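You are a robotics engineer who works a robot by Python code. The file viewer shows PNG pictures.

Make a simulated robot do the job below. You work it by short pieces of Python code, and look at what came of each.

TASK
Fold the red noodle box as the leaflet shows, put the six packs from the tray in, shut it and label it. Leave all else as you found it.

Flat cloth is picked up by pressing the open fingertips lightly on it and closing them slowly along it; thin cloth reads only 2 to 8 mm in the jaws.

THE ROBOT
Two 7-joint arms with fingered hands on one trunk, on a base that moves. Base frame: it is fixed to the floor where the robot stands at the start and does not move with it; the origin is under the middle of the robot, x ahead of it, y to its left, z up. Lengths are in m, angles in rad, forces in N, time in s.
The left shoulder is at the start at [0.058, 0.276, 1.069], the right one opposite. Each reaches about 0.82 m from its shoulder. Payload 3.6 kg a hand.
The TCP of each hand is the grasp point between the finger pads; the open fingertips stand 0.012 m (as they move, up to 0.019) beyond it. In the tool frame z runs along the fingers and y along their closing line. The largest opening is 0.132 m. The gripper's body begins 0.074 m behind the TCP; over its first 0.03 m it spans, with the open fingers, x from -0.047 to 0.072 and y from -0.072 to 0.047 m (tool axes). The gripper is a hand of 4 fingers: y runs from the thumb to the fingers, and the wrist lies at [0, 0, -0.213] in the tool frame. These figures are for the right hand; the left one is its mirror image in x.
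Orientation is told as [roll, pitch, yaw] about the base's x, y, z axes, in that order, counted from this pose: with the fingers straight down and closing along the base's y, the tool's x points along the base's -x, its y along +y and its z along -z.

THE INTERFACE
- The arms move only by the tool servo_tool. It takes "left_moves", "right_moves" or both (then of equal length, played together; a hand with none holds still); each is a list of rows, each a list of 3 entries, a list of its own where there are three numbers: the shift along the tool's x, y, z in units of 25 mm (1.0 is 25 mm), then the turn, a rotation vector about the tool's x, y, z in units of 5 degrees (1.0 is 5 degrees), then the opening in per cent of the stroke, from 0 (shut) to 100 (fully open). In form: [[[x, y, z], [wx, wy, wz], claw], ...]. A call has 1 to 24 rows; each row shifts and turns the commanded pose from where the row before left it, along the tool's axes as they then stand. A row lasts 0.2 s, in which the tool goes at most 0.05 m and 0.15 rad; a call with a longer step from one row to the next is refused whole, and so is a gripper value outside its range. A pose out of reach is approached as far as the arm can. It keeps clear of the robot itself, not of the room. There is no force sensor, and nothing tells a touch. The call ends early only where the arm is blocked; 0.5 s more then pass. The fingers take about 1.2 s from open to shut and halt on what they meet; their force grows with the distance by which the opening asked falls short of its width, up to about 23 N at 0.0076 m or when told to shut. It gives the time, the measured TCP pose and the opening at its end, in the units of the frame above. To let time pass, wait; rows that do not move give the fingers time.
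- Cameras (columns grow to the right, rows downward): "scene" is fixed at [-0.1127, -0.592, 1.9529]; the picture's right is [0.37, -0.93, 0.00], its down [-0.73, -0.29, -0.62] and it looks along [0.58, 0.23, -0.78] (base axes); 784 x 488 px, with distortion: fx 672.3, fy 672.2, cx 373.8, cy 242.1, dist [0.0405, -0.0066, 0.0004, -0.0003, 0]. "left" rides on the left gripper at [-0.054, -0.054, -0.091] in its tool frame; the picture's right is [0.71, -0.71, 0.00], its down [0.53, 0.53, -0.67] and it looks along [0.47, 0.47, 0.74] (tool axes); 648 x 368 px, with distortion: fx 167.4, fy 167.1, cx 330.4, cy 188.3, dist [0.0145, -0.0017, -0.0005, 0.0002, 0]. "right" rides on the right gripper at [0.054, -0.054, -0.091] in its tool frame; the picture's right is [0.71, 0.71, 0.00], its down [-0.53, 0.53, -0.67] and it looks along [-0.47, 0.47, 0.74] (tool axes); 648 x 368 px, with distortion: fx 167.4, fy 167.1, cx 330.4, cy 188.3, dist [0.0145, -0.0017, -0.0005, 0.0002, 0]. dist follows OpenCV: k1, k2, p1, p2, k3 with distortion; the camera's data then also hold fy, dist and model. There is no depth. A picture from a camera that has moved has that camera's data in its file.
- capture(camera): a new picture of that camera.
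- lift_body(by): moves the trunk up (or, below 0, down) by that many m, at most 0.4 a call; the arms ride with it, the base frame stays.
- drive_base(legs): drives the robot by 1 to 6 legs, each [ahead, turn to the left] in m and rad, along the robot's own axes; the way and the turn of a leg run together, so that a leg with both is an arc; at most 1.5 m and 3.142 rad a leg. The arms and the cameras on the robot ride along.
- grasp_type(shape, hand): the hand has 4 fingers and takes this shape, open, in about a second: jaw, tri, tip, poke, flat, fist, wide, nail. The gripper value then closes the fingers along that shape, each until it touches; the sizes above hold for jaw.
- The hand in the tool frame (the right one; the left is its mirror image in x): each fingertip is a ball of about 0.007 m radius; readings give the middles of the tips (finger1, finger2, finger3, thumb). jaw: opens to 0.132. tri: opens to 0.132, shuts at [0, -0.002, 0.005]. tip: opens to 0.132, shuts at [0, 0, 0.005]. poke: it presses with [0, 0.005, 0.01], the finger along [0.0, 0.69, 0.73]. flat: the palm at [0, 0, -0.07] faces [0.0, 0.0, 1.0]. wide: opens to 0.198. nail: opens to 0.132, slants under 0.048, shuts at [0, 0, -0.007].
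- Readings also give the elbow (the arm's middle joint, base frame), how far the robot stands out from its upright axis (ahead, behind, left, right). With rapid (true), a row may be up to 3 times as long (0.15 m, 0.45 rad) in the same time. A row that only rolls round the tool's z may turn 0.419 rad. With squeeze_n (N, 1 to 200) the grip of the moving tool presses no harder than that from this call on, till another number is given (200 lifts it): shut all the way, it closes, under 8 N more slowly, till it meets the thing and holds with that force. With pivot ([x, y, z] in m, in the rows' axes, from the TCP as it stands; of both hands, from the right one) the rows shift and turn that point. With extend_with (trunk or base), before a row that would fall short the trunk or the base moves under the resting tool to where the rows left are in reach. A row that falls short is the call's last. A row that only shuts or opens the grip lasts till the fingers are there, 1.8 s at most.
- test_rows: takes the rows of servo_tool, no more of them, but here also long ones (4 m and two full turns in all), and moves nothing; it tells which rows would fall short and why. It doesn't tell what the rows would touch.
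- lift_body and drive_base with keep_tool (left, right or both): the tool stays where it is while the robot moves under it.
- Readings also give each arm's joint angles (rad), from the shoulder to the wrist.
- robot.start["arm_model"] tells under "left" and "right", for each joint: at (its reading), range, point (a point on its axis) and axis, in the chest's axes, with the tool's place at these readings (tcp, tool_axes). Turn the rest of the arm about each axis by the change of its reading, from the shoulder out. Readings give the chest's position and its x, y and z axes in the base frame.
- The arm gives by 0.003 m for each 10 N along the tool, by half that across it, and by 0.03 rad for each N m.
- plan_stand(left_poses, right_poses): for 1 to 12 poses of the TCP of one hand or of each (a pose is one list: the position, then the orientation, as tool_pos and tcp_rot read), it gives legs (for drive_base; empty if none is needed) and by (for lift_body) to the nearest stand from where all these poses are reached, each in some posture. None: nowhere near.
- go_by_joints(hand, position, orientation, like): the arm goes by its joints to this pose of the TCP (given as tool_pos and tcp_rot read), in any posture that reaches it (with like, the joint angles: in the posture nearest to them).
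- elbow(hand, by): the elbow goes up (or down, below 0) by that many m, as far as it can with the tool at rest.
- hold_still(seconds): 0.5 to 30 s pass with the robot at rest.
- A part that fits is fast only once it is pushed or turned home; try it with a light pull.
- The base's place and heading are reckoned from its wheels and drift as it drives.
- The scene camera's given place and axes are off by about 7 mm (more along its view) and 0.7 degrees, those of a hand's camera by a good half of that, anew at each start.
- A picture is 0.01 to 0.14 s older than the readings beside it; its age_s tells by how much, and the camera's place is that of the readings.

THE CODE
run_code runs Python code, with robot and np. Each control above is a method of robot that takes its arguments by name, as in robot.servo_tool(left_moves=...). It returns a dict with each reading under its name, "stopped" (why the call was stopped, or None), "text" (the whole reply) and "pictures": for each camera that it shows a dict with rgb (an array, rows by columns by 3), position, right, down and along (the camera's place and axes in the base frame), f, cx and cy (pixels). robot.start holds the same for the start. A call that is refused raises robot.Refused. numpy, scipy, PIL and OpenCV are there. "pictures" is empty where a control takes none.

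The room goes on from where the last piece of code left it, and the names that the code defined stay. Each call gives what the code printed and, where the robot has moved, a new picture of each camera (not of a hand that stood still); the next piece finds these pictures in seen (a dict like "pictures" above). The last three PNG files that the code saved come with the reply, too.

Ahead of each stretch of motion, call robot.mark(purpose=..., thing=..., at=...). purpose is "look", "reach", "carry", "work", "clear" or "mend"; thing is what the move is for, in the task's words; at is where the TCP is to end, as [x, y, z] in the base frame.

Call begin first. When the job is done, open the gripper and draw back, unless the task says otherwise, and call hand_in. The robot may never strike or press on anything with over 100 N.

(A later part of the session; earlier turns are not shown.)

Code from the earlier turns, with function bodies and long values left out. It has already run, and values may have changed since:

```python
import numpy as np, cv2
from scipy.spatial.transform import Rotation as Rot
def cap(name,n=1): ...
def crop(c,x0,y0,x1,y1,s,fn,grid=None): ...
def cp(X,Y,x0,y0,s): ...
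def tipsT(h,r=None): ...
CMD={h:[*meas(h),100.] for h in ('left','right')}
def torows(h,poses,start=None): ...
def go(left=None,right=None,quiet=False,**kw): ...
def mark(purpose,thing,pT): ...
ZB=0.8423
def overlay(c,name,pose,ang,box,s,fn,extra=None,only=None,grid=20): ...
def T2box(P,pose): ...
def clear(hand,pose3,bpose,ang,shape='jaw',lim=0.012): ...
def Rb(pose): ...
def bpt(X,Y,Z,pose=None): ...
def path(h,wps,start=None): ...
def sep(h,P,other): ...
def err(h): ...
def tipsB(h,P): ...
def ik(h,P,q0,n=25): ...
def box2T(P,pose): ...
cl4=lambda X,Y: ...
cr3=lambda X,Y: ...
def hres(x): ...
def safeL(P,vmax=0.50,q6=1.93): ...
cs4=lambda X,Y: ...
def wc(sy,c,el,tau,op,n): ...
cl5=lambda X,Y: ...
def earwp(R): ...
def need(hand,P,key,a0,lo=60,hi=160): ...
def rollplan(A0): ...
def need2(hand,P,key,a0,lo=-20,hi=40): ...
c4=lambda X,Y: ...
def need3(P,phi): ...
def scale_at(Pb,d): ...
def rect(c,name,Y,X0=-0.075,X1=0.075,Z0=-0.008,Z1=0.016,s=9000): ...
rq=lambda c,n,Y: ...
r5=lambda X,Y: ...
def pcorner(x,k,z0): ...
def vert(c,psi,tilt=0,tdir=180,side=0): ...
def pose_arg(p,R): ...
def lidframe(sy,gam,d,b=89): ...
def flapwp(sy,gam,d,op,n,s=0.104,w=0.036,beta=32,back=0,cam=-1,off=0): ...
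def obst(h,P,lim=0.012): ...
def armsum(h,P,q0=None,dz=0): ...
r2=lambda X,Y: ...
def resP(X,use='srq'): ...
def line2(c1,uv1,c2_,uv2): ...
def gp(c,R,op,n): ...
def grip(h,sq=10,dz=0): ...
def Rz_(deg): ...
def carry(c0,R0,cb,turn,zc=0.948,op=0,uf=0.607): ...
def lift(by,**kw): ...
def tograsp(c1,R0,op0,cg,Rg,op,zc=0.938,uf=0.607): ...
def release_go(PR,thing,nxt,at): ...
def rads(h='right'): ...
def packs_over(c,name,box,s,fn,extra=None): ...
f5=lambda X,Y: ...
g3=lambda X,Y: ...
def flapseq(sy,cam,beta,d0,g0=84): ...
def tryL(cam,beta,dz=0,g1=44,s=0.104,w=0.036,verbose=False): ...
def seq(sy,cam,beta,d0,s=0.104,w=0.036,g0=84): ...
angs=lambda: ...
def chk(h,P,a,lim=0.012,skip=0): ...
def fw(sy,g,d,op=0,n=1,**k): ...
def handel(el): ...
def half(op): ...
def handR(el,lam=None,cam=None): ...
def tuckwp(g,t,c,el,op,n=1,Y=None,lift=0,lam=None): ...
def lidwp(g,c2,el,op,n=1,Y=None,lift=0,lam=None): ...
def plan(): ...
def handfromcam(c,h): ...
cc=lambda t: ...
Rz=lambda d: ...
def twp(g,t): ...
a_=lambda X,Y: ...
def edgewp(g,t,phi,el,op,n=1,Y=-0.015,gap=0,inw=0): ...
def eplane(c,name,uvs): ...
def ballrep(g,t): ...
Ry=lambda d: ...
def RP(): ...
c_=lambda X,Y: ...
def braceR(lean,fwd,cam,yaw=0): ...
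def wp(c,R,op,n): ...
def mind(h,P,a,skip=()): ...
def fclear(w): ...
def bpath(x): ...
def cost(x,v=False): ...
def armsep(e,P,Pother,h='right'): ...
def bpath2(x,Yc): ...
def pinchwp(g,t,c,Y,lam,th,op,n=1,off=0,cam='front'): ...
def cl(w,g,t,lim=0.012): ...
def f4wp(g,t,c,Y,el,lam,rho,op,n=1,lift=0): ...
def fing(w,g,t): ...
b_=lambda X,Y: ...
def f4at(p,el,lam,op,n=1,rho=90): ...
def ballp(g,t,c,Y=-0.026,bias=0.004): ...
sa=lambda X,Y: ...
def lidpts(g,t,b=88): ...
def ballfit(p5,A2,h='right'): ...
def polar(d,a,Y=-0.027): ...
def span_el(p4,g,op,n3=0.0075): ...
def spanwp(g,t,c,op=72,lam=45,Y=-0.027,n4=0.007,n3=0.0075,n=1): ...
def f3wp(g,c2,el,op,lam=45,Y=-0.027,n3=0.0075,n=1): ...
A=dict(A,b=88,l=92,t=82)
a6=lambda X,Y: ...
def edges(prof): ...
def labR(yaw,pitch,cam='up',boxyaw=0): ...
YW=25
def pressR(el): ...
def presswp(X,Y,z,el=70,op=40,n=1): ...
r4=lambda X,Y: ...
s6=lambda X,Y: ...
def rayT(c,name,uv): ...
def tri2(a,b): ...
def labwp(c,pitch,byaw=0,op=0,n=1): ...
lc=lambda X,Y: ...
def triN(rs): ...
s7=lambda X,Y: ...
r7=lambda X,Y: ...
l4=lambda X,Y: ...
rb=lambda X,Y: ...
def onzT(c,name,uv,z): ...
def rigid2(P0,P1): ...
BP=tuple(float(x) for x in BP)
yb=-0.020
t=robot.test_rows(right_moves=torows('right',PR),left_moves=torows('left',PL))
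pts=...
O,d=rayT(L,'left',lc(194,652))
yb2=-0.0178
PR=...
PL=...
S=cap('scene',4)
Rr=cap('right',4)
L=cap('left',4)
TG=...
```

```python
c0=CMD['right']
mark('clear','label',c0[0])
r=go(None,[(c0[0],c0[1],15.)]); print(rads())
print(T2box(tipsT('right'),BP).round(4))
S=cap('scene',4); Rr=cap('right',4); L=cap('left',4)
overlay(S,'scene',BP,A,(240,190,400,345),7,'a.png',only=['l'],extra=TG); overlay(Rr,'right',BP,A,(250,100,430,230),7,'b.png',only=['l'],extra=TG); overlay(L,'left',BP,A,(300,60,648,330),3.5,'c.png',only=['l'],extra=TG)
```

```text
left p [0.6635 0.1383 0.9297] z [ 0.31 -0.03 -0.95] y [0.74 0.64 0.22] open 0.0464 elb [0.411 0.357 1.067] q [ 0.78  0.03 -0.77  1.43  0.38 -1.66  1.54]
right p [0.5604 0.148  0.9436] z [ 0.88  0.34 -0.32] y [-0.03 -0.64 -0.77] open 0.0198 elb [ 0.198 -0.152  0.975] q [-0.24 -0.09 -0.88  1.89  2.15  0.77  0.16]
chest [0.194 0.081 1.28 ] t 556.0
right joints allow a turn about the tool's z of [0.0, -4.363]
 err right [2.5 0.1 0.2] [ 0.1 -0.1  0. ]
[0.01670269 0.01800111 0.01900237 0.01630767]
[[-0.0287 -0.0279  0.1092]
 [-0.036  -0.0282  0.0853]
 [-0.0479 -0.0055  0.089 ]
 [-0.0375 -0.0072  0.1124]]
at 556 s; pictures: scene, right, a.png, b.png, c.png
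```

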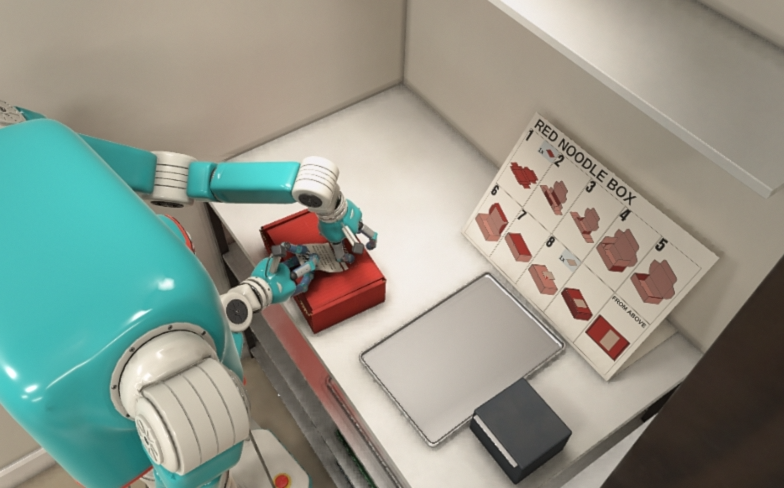

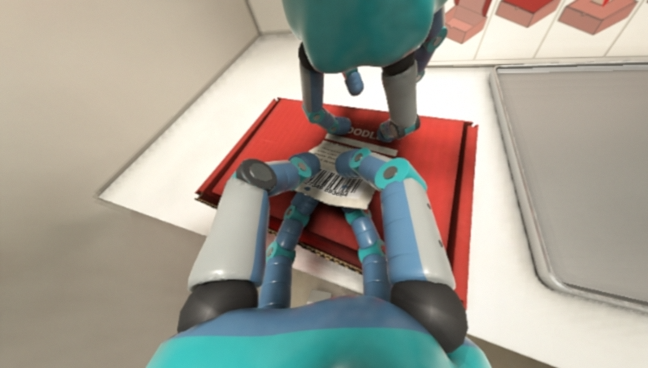

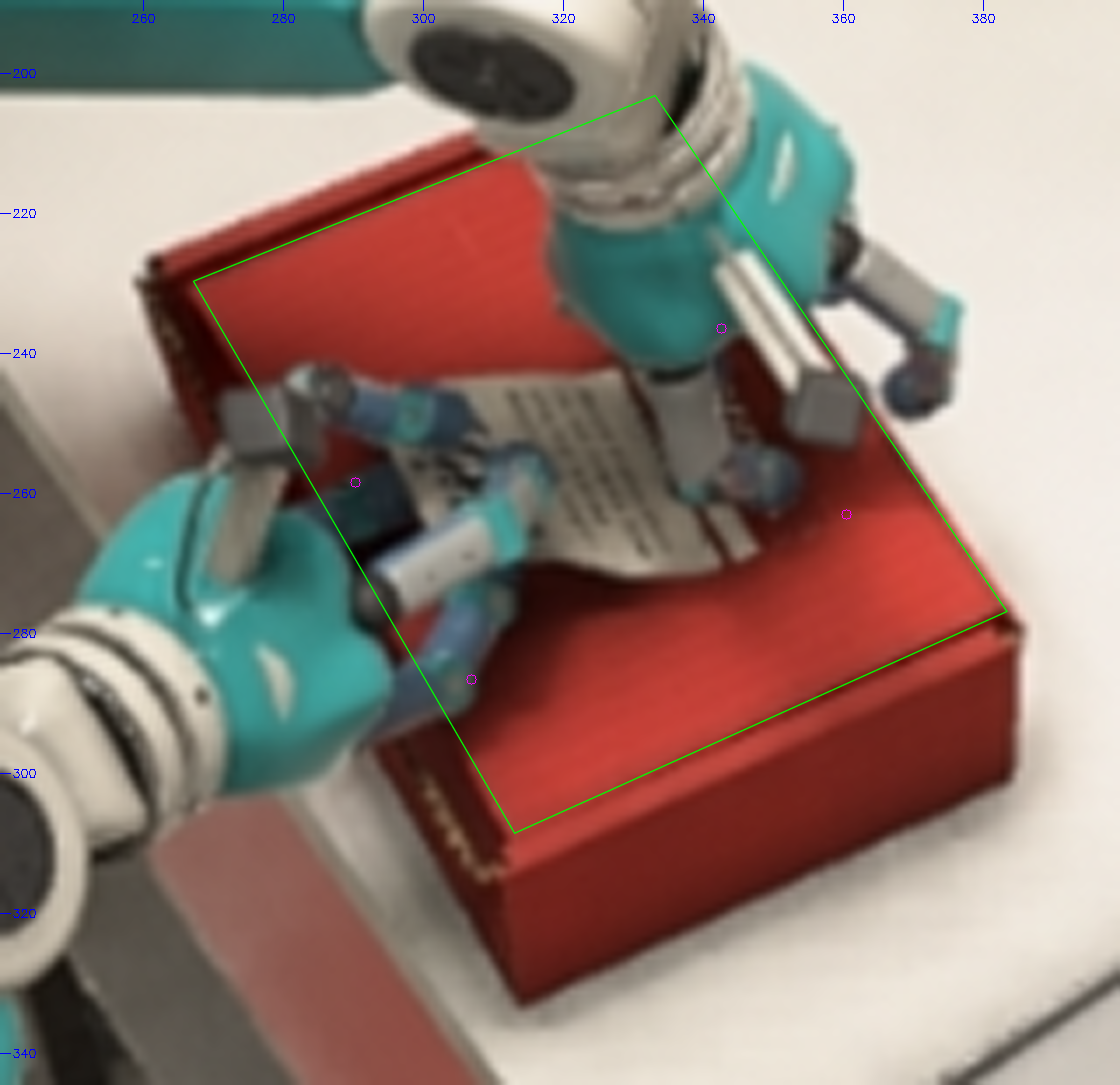

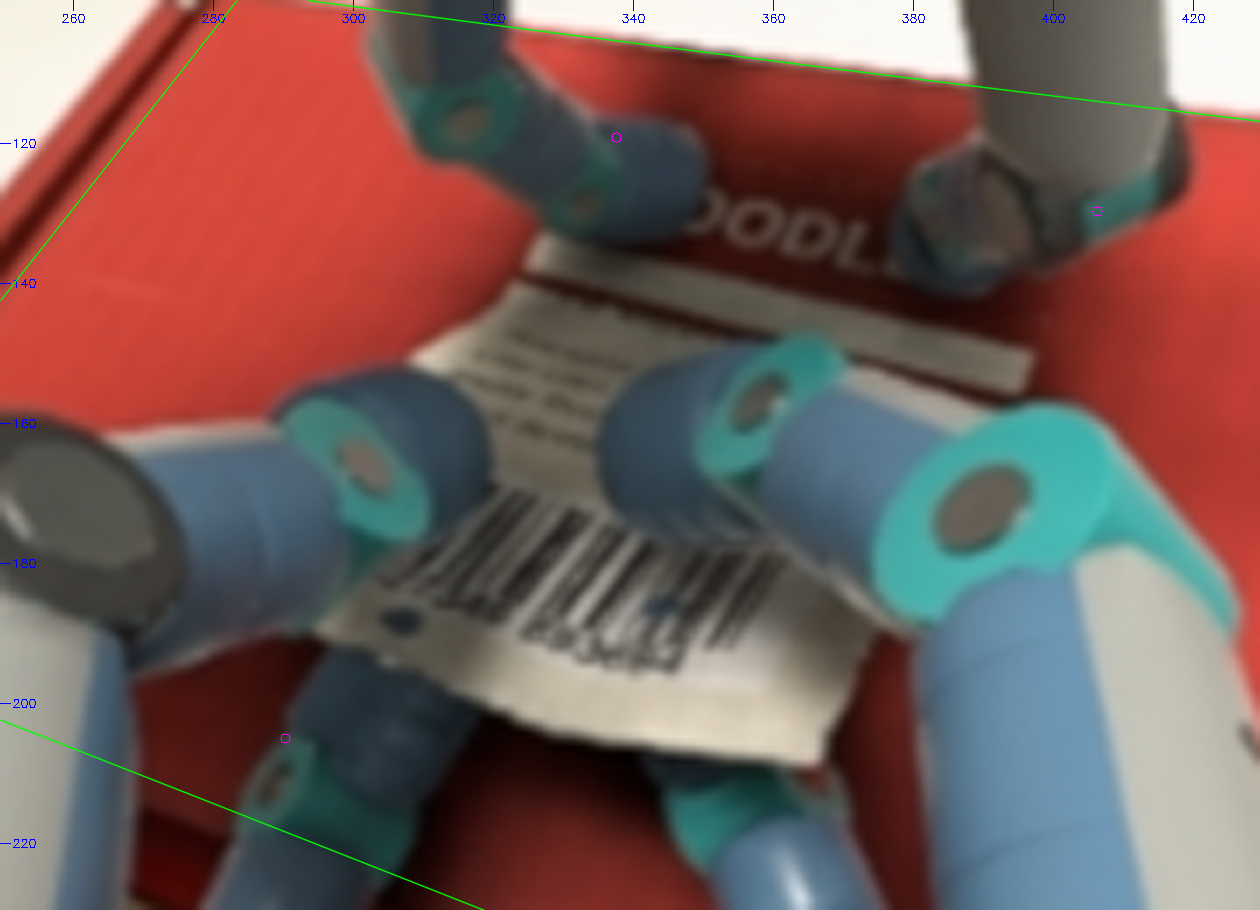

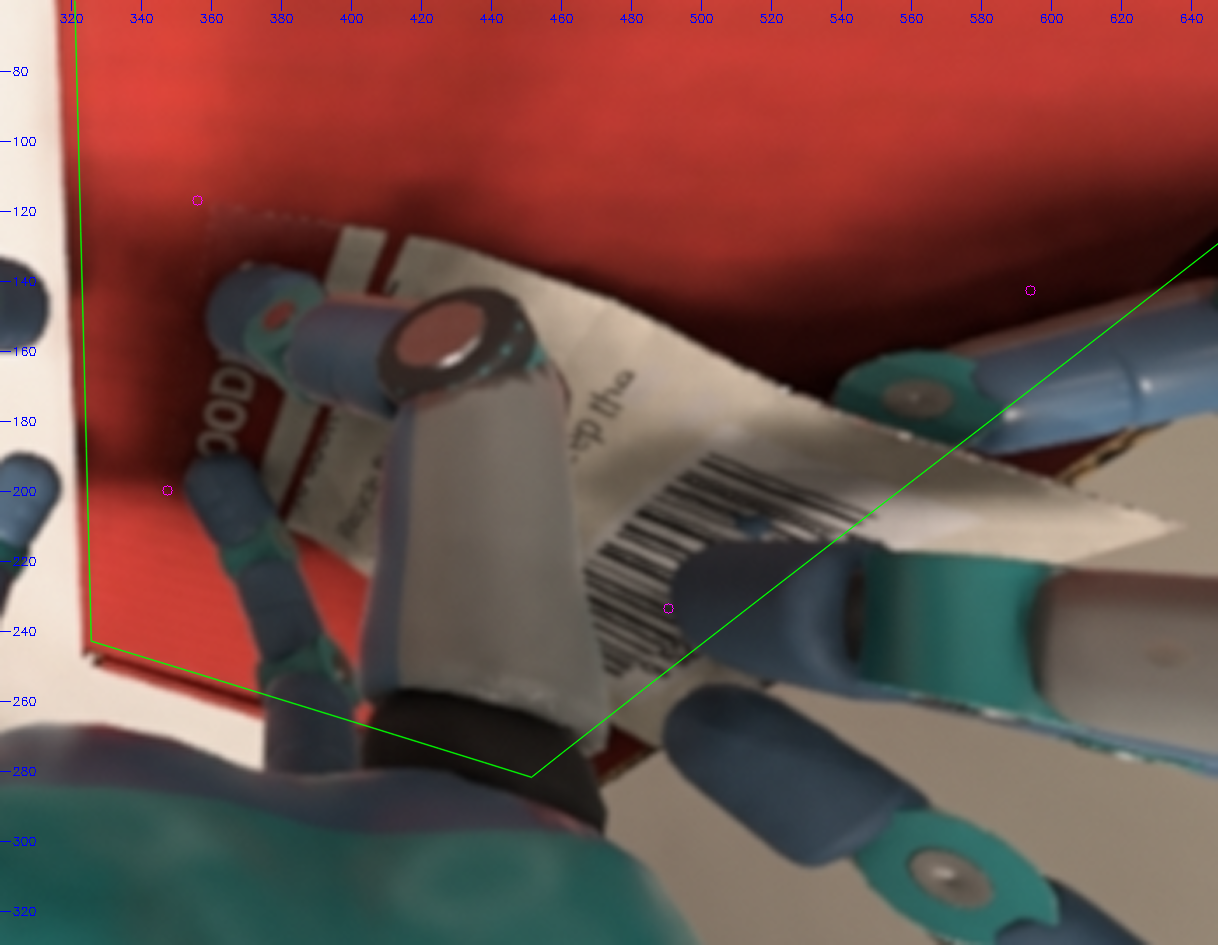

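```python
l35=lambda X,Y: cp(X,Y,300,60,3.5)
pts={'nearR':[(Rr,'right',r7(822,765)),(L,'left',l35(1185,525))],'dot':[(Rr,'right',r7(665,605)),(L,'left',l35(752,525))],
'bcRb':[(Rr,'right',r7(722,645)),(L,'left',l35(878,517))],'bcRt':[(Rr,'right',r7(790,555)),(L,'left',l35(712,455))],'bcLb':[(Rr,'right',r7(385,580)),(L,'left',l35(617,672))],
'bandR':[(Rr,'right',r7(1033,352)),(L,'left',l35(343,227)),(S,'scene',s7(760,548))],'bandL':[(Rr,'right',r7(545,232)),(L,'left',l35(258,495))]}
for k,v in pts.items():
    p,e=triN([rayT(*x) for x in v]); print(k,T2box(p,BP).round(4),round(e,4))
Rr=cap('right',8); L=cap('left',8)
def enh(c,x0,y0,x1,y1,s,fn,g=0.6):
    im=(255*(c['rgb']/255.)**g).astype(np.uint8); crop(im,x0,y0,x1,y1,s,fn,grid=20)
enh(Rr,275,140,395,230,10,'b.png'); enh(L,430,150,648,310,5.5,'c.png'); enh(cap('scene',8),280,230,360,300,14,'a.png')
```

```text
nearR [-0.0524 -0.0488  0.1048] 0.0002
dot [-0.0351 -0.0272  0.0907] 0.0001
bcRb [-0.0406 -0.0361  0.0962] 0.0005
bcRt [-0.0247 -0.0374  0.0896] 0.0001
bcLb [-0.0386  0.0087  0.0903] 0.0048
bandR [ 0.0317 -0.0546  0.0648] 0.0005
bandL [0.0349 0.02   0.0636] 0.0031
at 556 s; pictures: b.png, c.png, a.png
```

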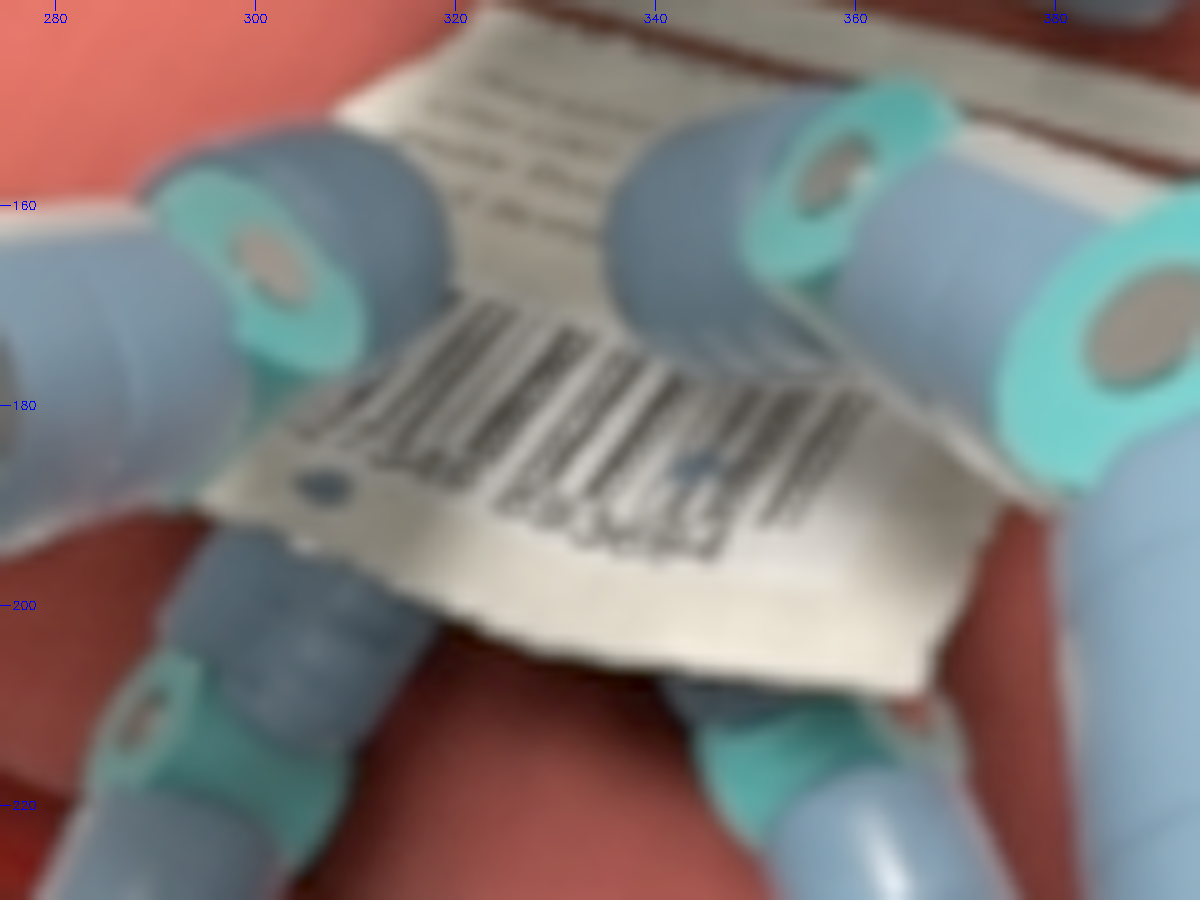

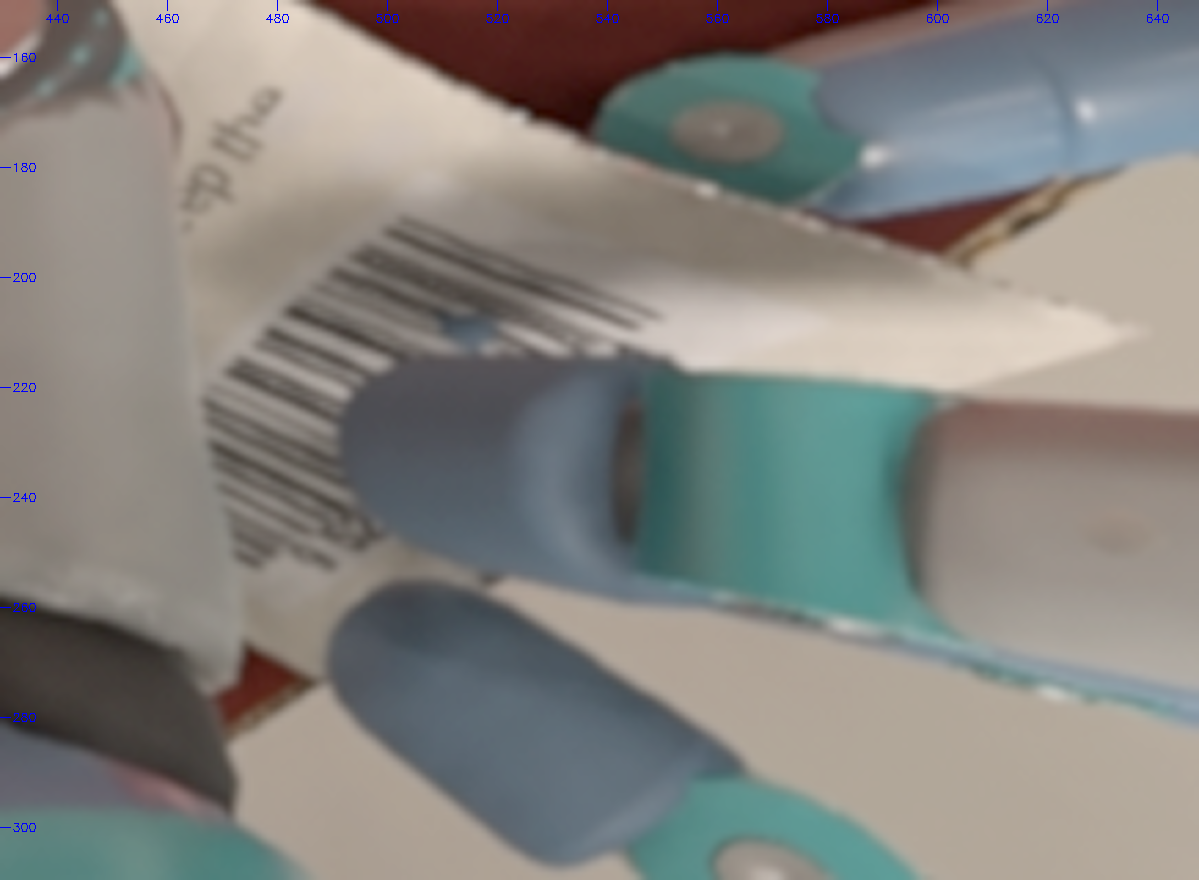

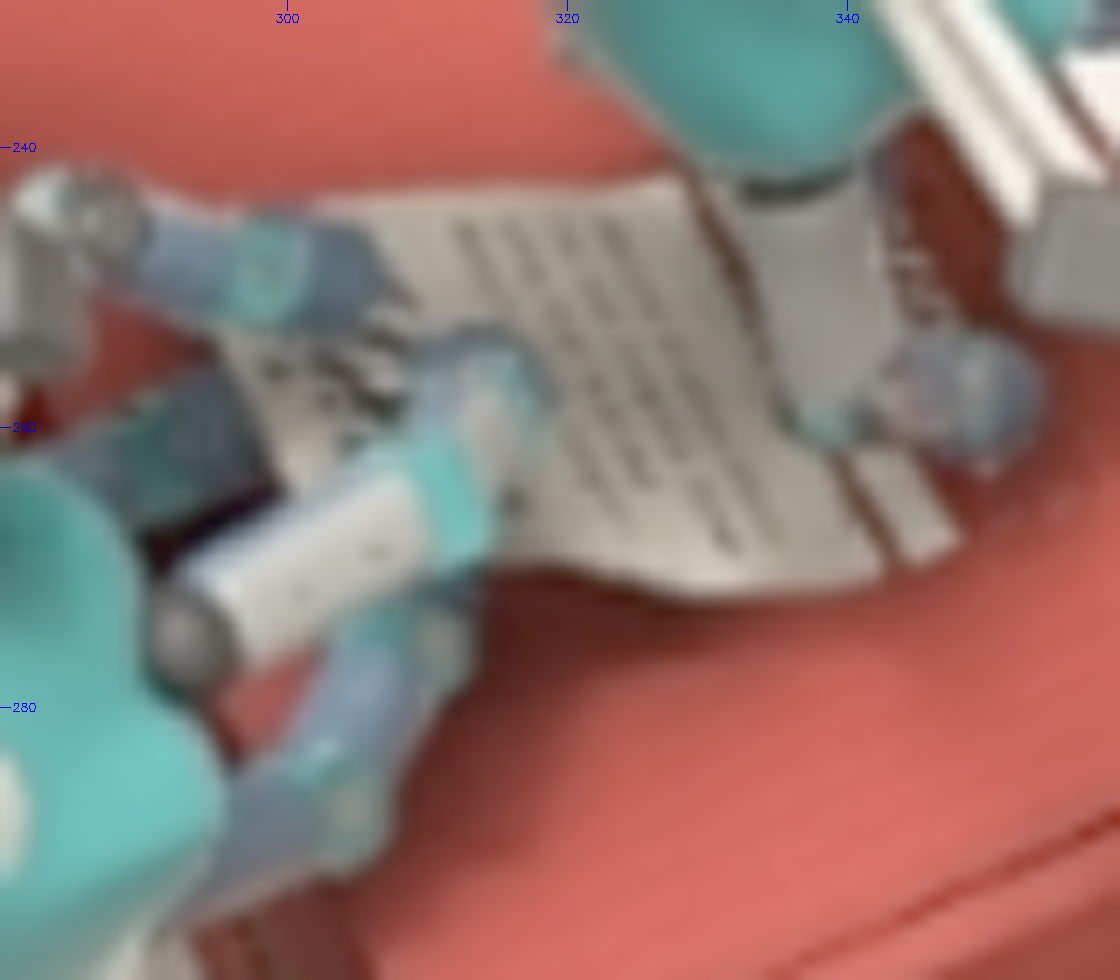

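```python
def f3lab(p,pitch,op,roll=0,yaw=0,n=1):
    R=labR(YW,pitch,'up',BP[2]+yaw)@Rot.from_euler('z',roll,degrees=True).as_matrix(); r=0.007+0.066*op/100
    return (bpt(*p)-R@np.array([-r,0,0.005]),R,float(op),n)
p0=tipsB('right',CMD['right'])[2]; print(p0.round(4))
p1=np.array([-0.045,-0.0135,0.094])
W=[f3lab(p0+(p1-p0)*min(1,i/4),21+1*i/8,15+41*i/8,-10*i/8) for i in range(1,9)]
for w in W: print(clear('right',w[:3],BP,A,lim=0.012),sep('right',w[:3],CMD['left']),tipsB('right',w)[1].round(3))
P=path('right',W); armsum('right',P); t=robot.test_rows(right_moves=torows('right',P)); print(t['text'][:200])
```

```text
[-0.049  -0.007   0.0902]
{'f': 'f2 11', 'l': 'f2 4', 't': 'f2 4'} 0.029 [-0.036 -0.035  0.087]
{'l': 'f2 7', 't': 'f2 7'} 0.024 [-0.033 -0.041  0.088]
{'l': 'f2 10', 't': 'f2 11'} 0.018 [-0.03  -0.046  0.089]
{} 0.013 [-0.027 -0.052  0.091]
{} 0.009 [-0.024 -0.057  0.091]
{} 0.005 [-0.022 -0.061  0.092]
{} 0.001 [-0.02  -0.065  0.093]
{} -0.002 [-0.017 -0.069  0.094]
right 8 q min [-0.23 -0.08 -0.88  1.9   2.17  0.78 -0.08] max [-0.15 -0.02 -0.87  2.    2.3   0.88  0.13] elbow v -0.173 -0.156 cab 0.426 end [-0.15 -0.02 -0.87  2.    2.3   0.88 -0.08] [ 0.22 -0.17  0.97]
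every row is in reach
right fingertips at the last pose, as now bent (base frame): [[0.555, -0.229, 0.977], [0.548, -0.228, 0.953], [0.552, -0.203, 0.953], [0.561, -0.207, 0.976]]
at 556 s; pictures: scene
```

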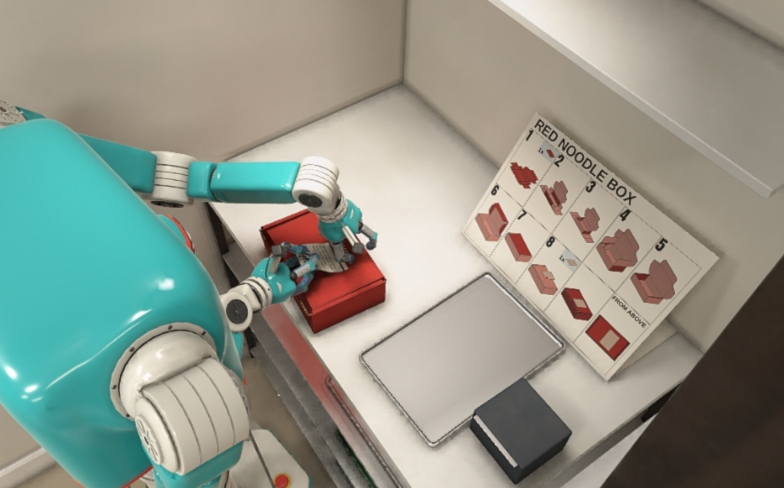

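```python
def look3(a=(280,225,370,305),b=(250,100,430,230),c=(330,90,648,320)):
    global S,Rr,L
    S=cap('scene',6); Rr=cap('right',6); L=cap('left',6)
    for cam,nm,box,s,fn in ((S,'scene',a,12,'a.png'),(Rr,'right',b,7,'b.png'),(L,'left',c,4,'c.png')):
        cc=dict(cam); cc['rgb']=(255*(cam['rgb']/255.)**0.7).astype(np.uint8); overlay(cc,nm,BP,A,box,s,fn,only=['none'],extra=TG)
mark('mend','label',P[3][0])
r=go(None,P[:4]); print(rads())
print(T2box(tipsT('right'),BP).round(4)); look3()
```

```text
left p [0.6635 0.1371 0.9266] z [ 0.3  -0.04 -0.95] y [0.74 0.64 0.21] open 0.0424 elb [0.41  0.356 1.066] q [ 0.78  0.02 -0.77  1.43  0.38 -1.65  1.55]
right p [0.5673 0.1341 0.9556] z [ 0.88  0.34 -0.33] y [ 0.   -0.69 -0.72] open 0.0478 elb [ 0.21  -0.164  0.972] q [-0.19 -0.04 -0.88  1.97  2.24  0.83  0.03]
chest [0.194 0.081 1.28 ] t 557.3
right joints allow a turn about the tool's z of [0.349, -4.189]
 err right [-0.5  0.7 -1. ] [ 0.3 -0.2  0.1]
[0.03000017 0.03330375 0.03010415 0.03010017]
[[-0.0132 -0.048   0.13  ]
 [-0.0269 -0.0539  0.0881]
 [-0.0454 -0.0126  0.0936]
 [-0.0311 -0.0097  0.1333]]
at 558 s; pictures: scene, right, left, a.png, b.png, c.png
```

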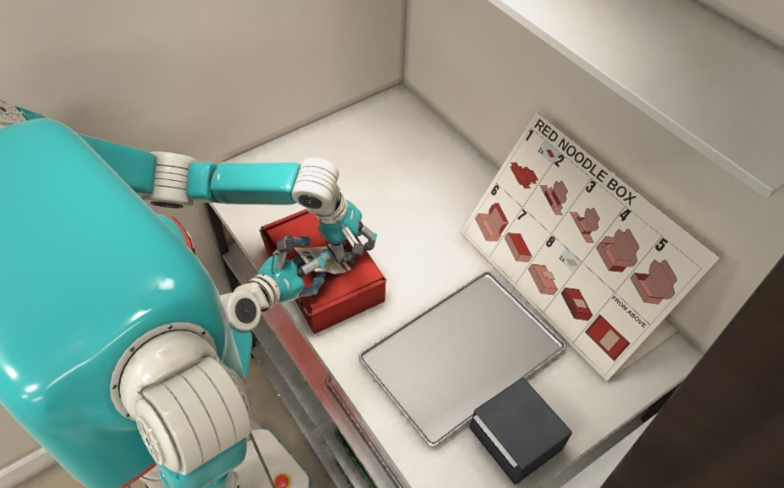

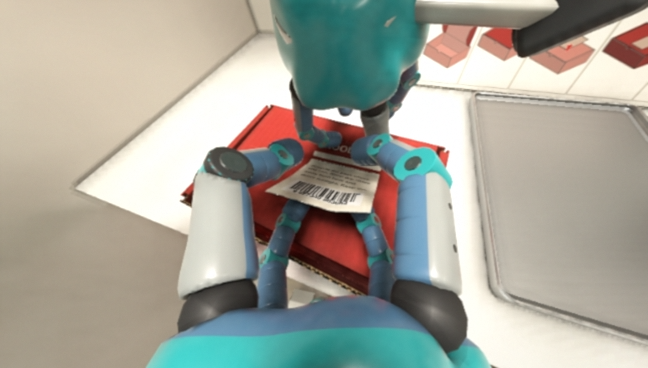

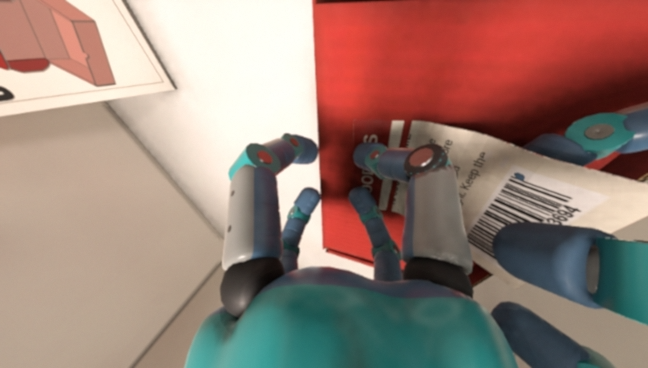

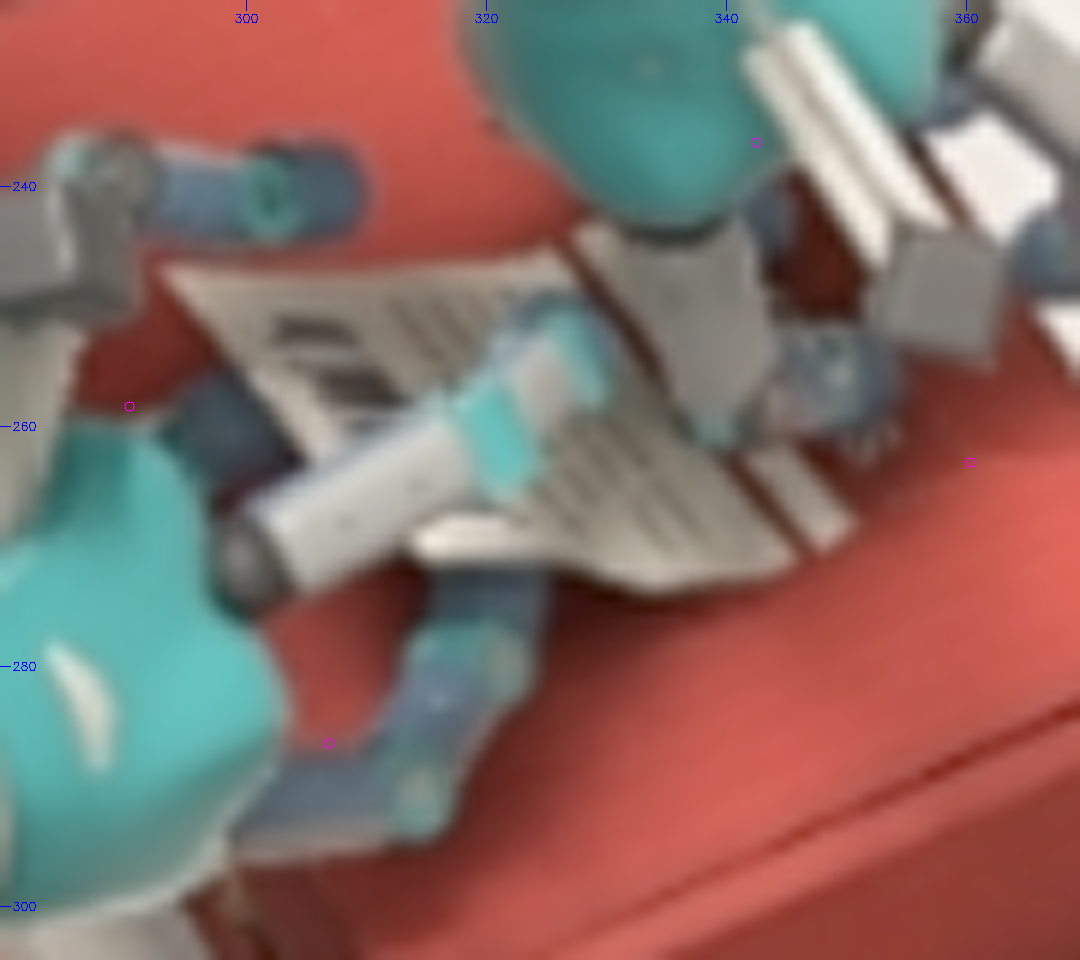

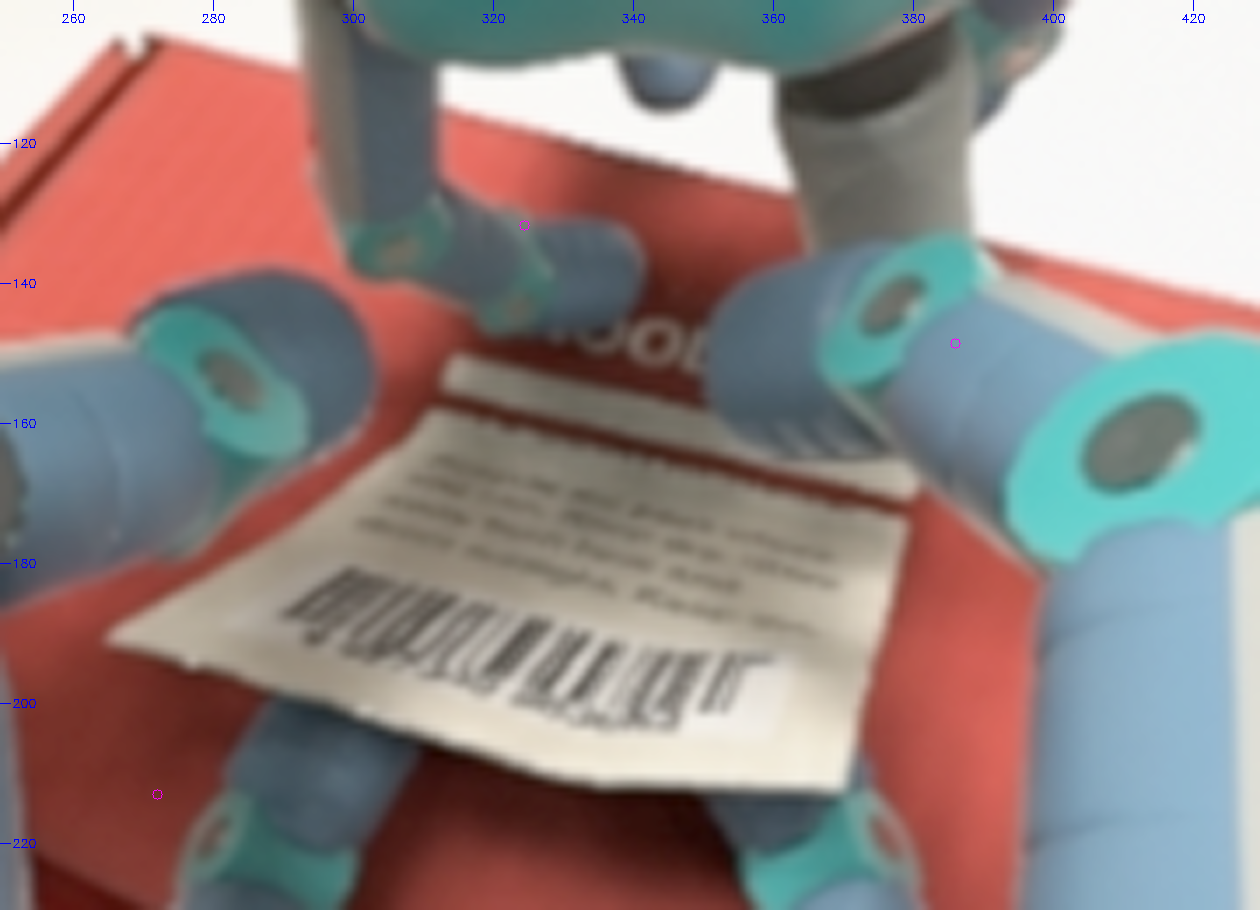

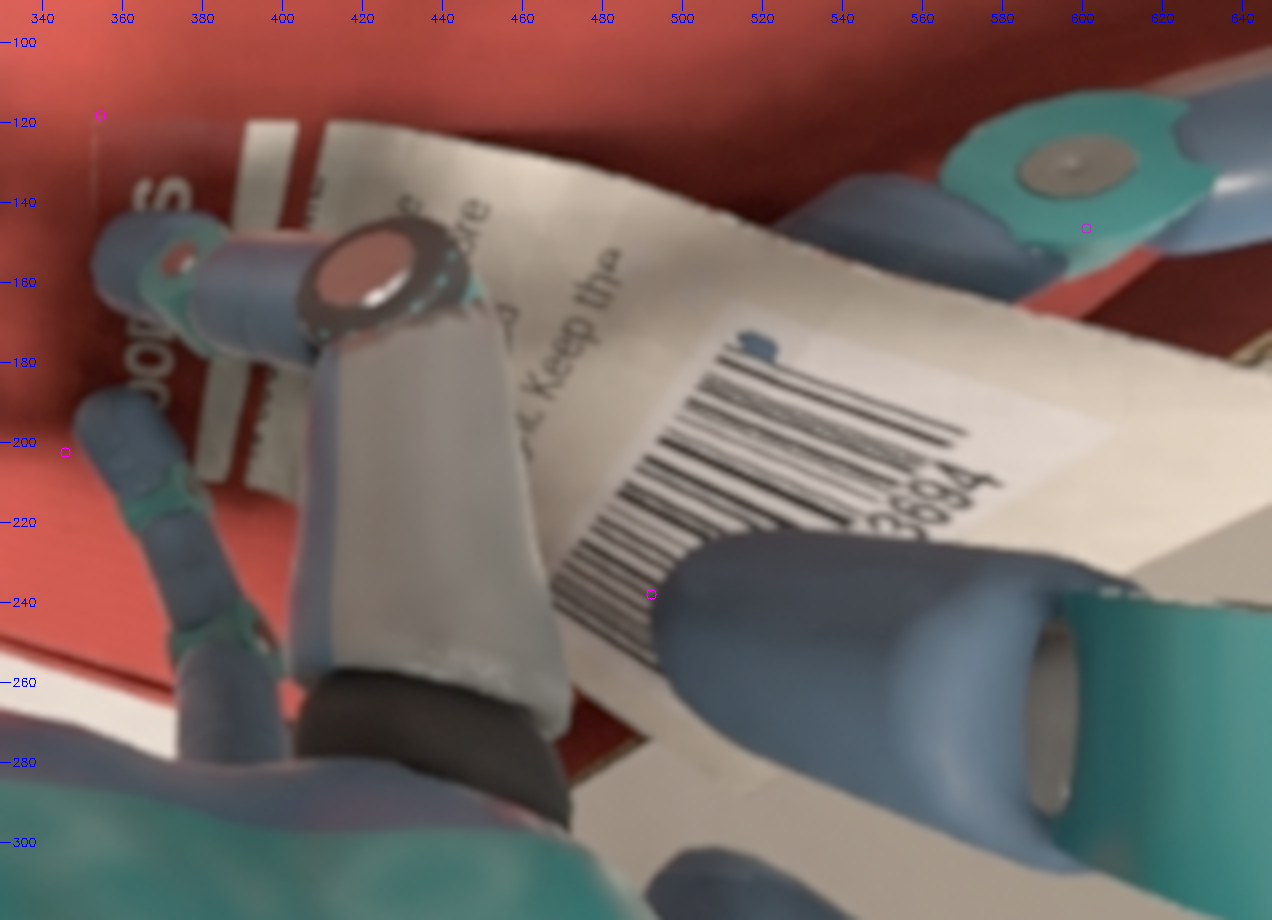

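```python
s12=lambda X,Y: cp(X,Y,280,225,12); lq=lambda X,Y: cp(X,Y,330,90,4)
def rep(pts):
    out={}
    for k,v in pts.items():
        p,e=triN([rayT(*x) for x in v]); out[k]=T2box(p,BP); print(k,out[k].round(4),round(e,4))
    return out
o=rep({'nearL':[(Rr,'right',r7(107,638)),(S,'scene',s12(163,266)),(L,'left',lq(745,793))],'nearR':[(Rr,'right',r7(845,792)),(S,'scene',s12(412,540))],
 'bandR':[(S,'scene',s12(856,522)),(L,'left',lq(247,121))],'bandL':[(Rr,'right',r7(457,353)),(L,'left',lq(195,480))]})
print('farR',T2box(onzT(L,'left',lq(97,122),ZB+0.067),BP).round(4))
print(T2box(tipsT('left'),BP).round(4),rads('left'),err('left'))
```

```text
nearL [-0.0501  0.0104  0.1079] 0.0007
nearR [-0.0417 -0.0651  0.1205] 0.0004
bandR [ 0.0358 -0.0589  0.0671] 0.0001
bandL [0.028  0.0169 0.0668] 0.0006
farR [ 0.0578 -0.056   0.067 ]
[[ 0.0773 -0.0352  0.0866]
 [ 0.0775 -0.0052  0.0853]
 [ 0.0478 -0.0046  0.0766]
 [ 0.0468 -0.0378  0.0764]] [0.02140093 0.02140023 0.02220023 0.02430514] (array([-0.22850463, -0.20106453,  0.82341096]), array([-0.39203479,  0.24944409, -0.03706668]))
at 558 s; pictures: none, as the robot has not moved
```

```python
c0=CMD['right']; dy=Rb(BP)@np.array([-0.002,0.014,0.0])
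PR=[tuple(c0)]*2+path('right',[(c0[0]+dy,c0[1],c0[2],3)])
PL=path('left',[presswp(0.045,-0.020,0.0725,el=72,op=42,n=2)])
print([sep('right',p,PL[-1]) for p in PR],clear('right',PR[-1],BP,A,lim=0.012))
t=robot.test_rows(right_moves=torows('right',PR)); print(t['text'][:100])
if min(sep('right',p,PL[-1]) for p in PR)>0.004:
    mark('mend','label',PR[-1][0])
    r=go(PL,PR); print(rads(),rads('left'))
    print(T2box(tipsT('right'),BP).round(4)); print(T2box(tipsT('left'),BP).round(4)); look3()
```

```text
[0.017, 0.017, 0.016, 0.015, 0.014] {}
every row is in reach
right fingertips at the last pose, as now bent (base frame): [[0.56, -0.22, 0.
left p [0.6673 0.138  0.9278] z [ 0.3  -0.04 -0.95] y [0.74 0.64 0.21] open 0.0524 elb [0.413 0.354 1.07 ] q [ 0.79  0.02 -0.76  1.41  0.38 -1.64  1.54]
right p [0.5689 0.146  0.957 ] z [ 0.88  0.34 -0.33] y [ 0.   -0.69 -0.72] open 0.0472 elb [ 0.211 -0.152  0.969] q [-0.18 -0.08 -0.89  1.92  2.21  0.83  0.04]
chest [0.194 0.081 1.28 ] t 559.1
left joints allow a turn about the tool's z of [5.236, -0.873]
right joints allow a turn about the tool's z of [0.175, -4.189]
 err left [-1.1  1.1  0.7] [-0.4  0.2 -0. ]
 err right [ 1.8 -1.5  0.4] [ 0.3 -0.2  0.1]
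[0.03000017 0.03080016 0.03010415 0.03010017] [0.02620305 0.02660169 0.02842534 0.03040148]
[[-0.0128 -0.0359  0.1314]
 [-0.0269 -0.0399  0.091 ]
 [-0.0449 -0.0006  0.095 ]
 [-0.0306  0.0024  0.1347]]
[[ 0.0843 -0.0372  0.0889]
 [ 0.0843  0.      0.0881]
 [ 0.0464  0.0002  0.0766]
 [ 0.0457 -0.0403  0.0766]]
at 559 s; pictures: scene, right, left, a.png, b.png, c.png
```

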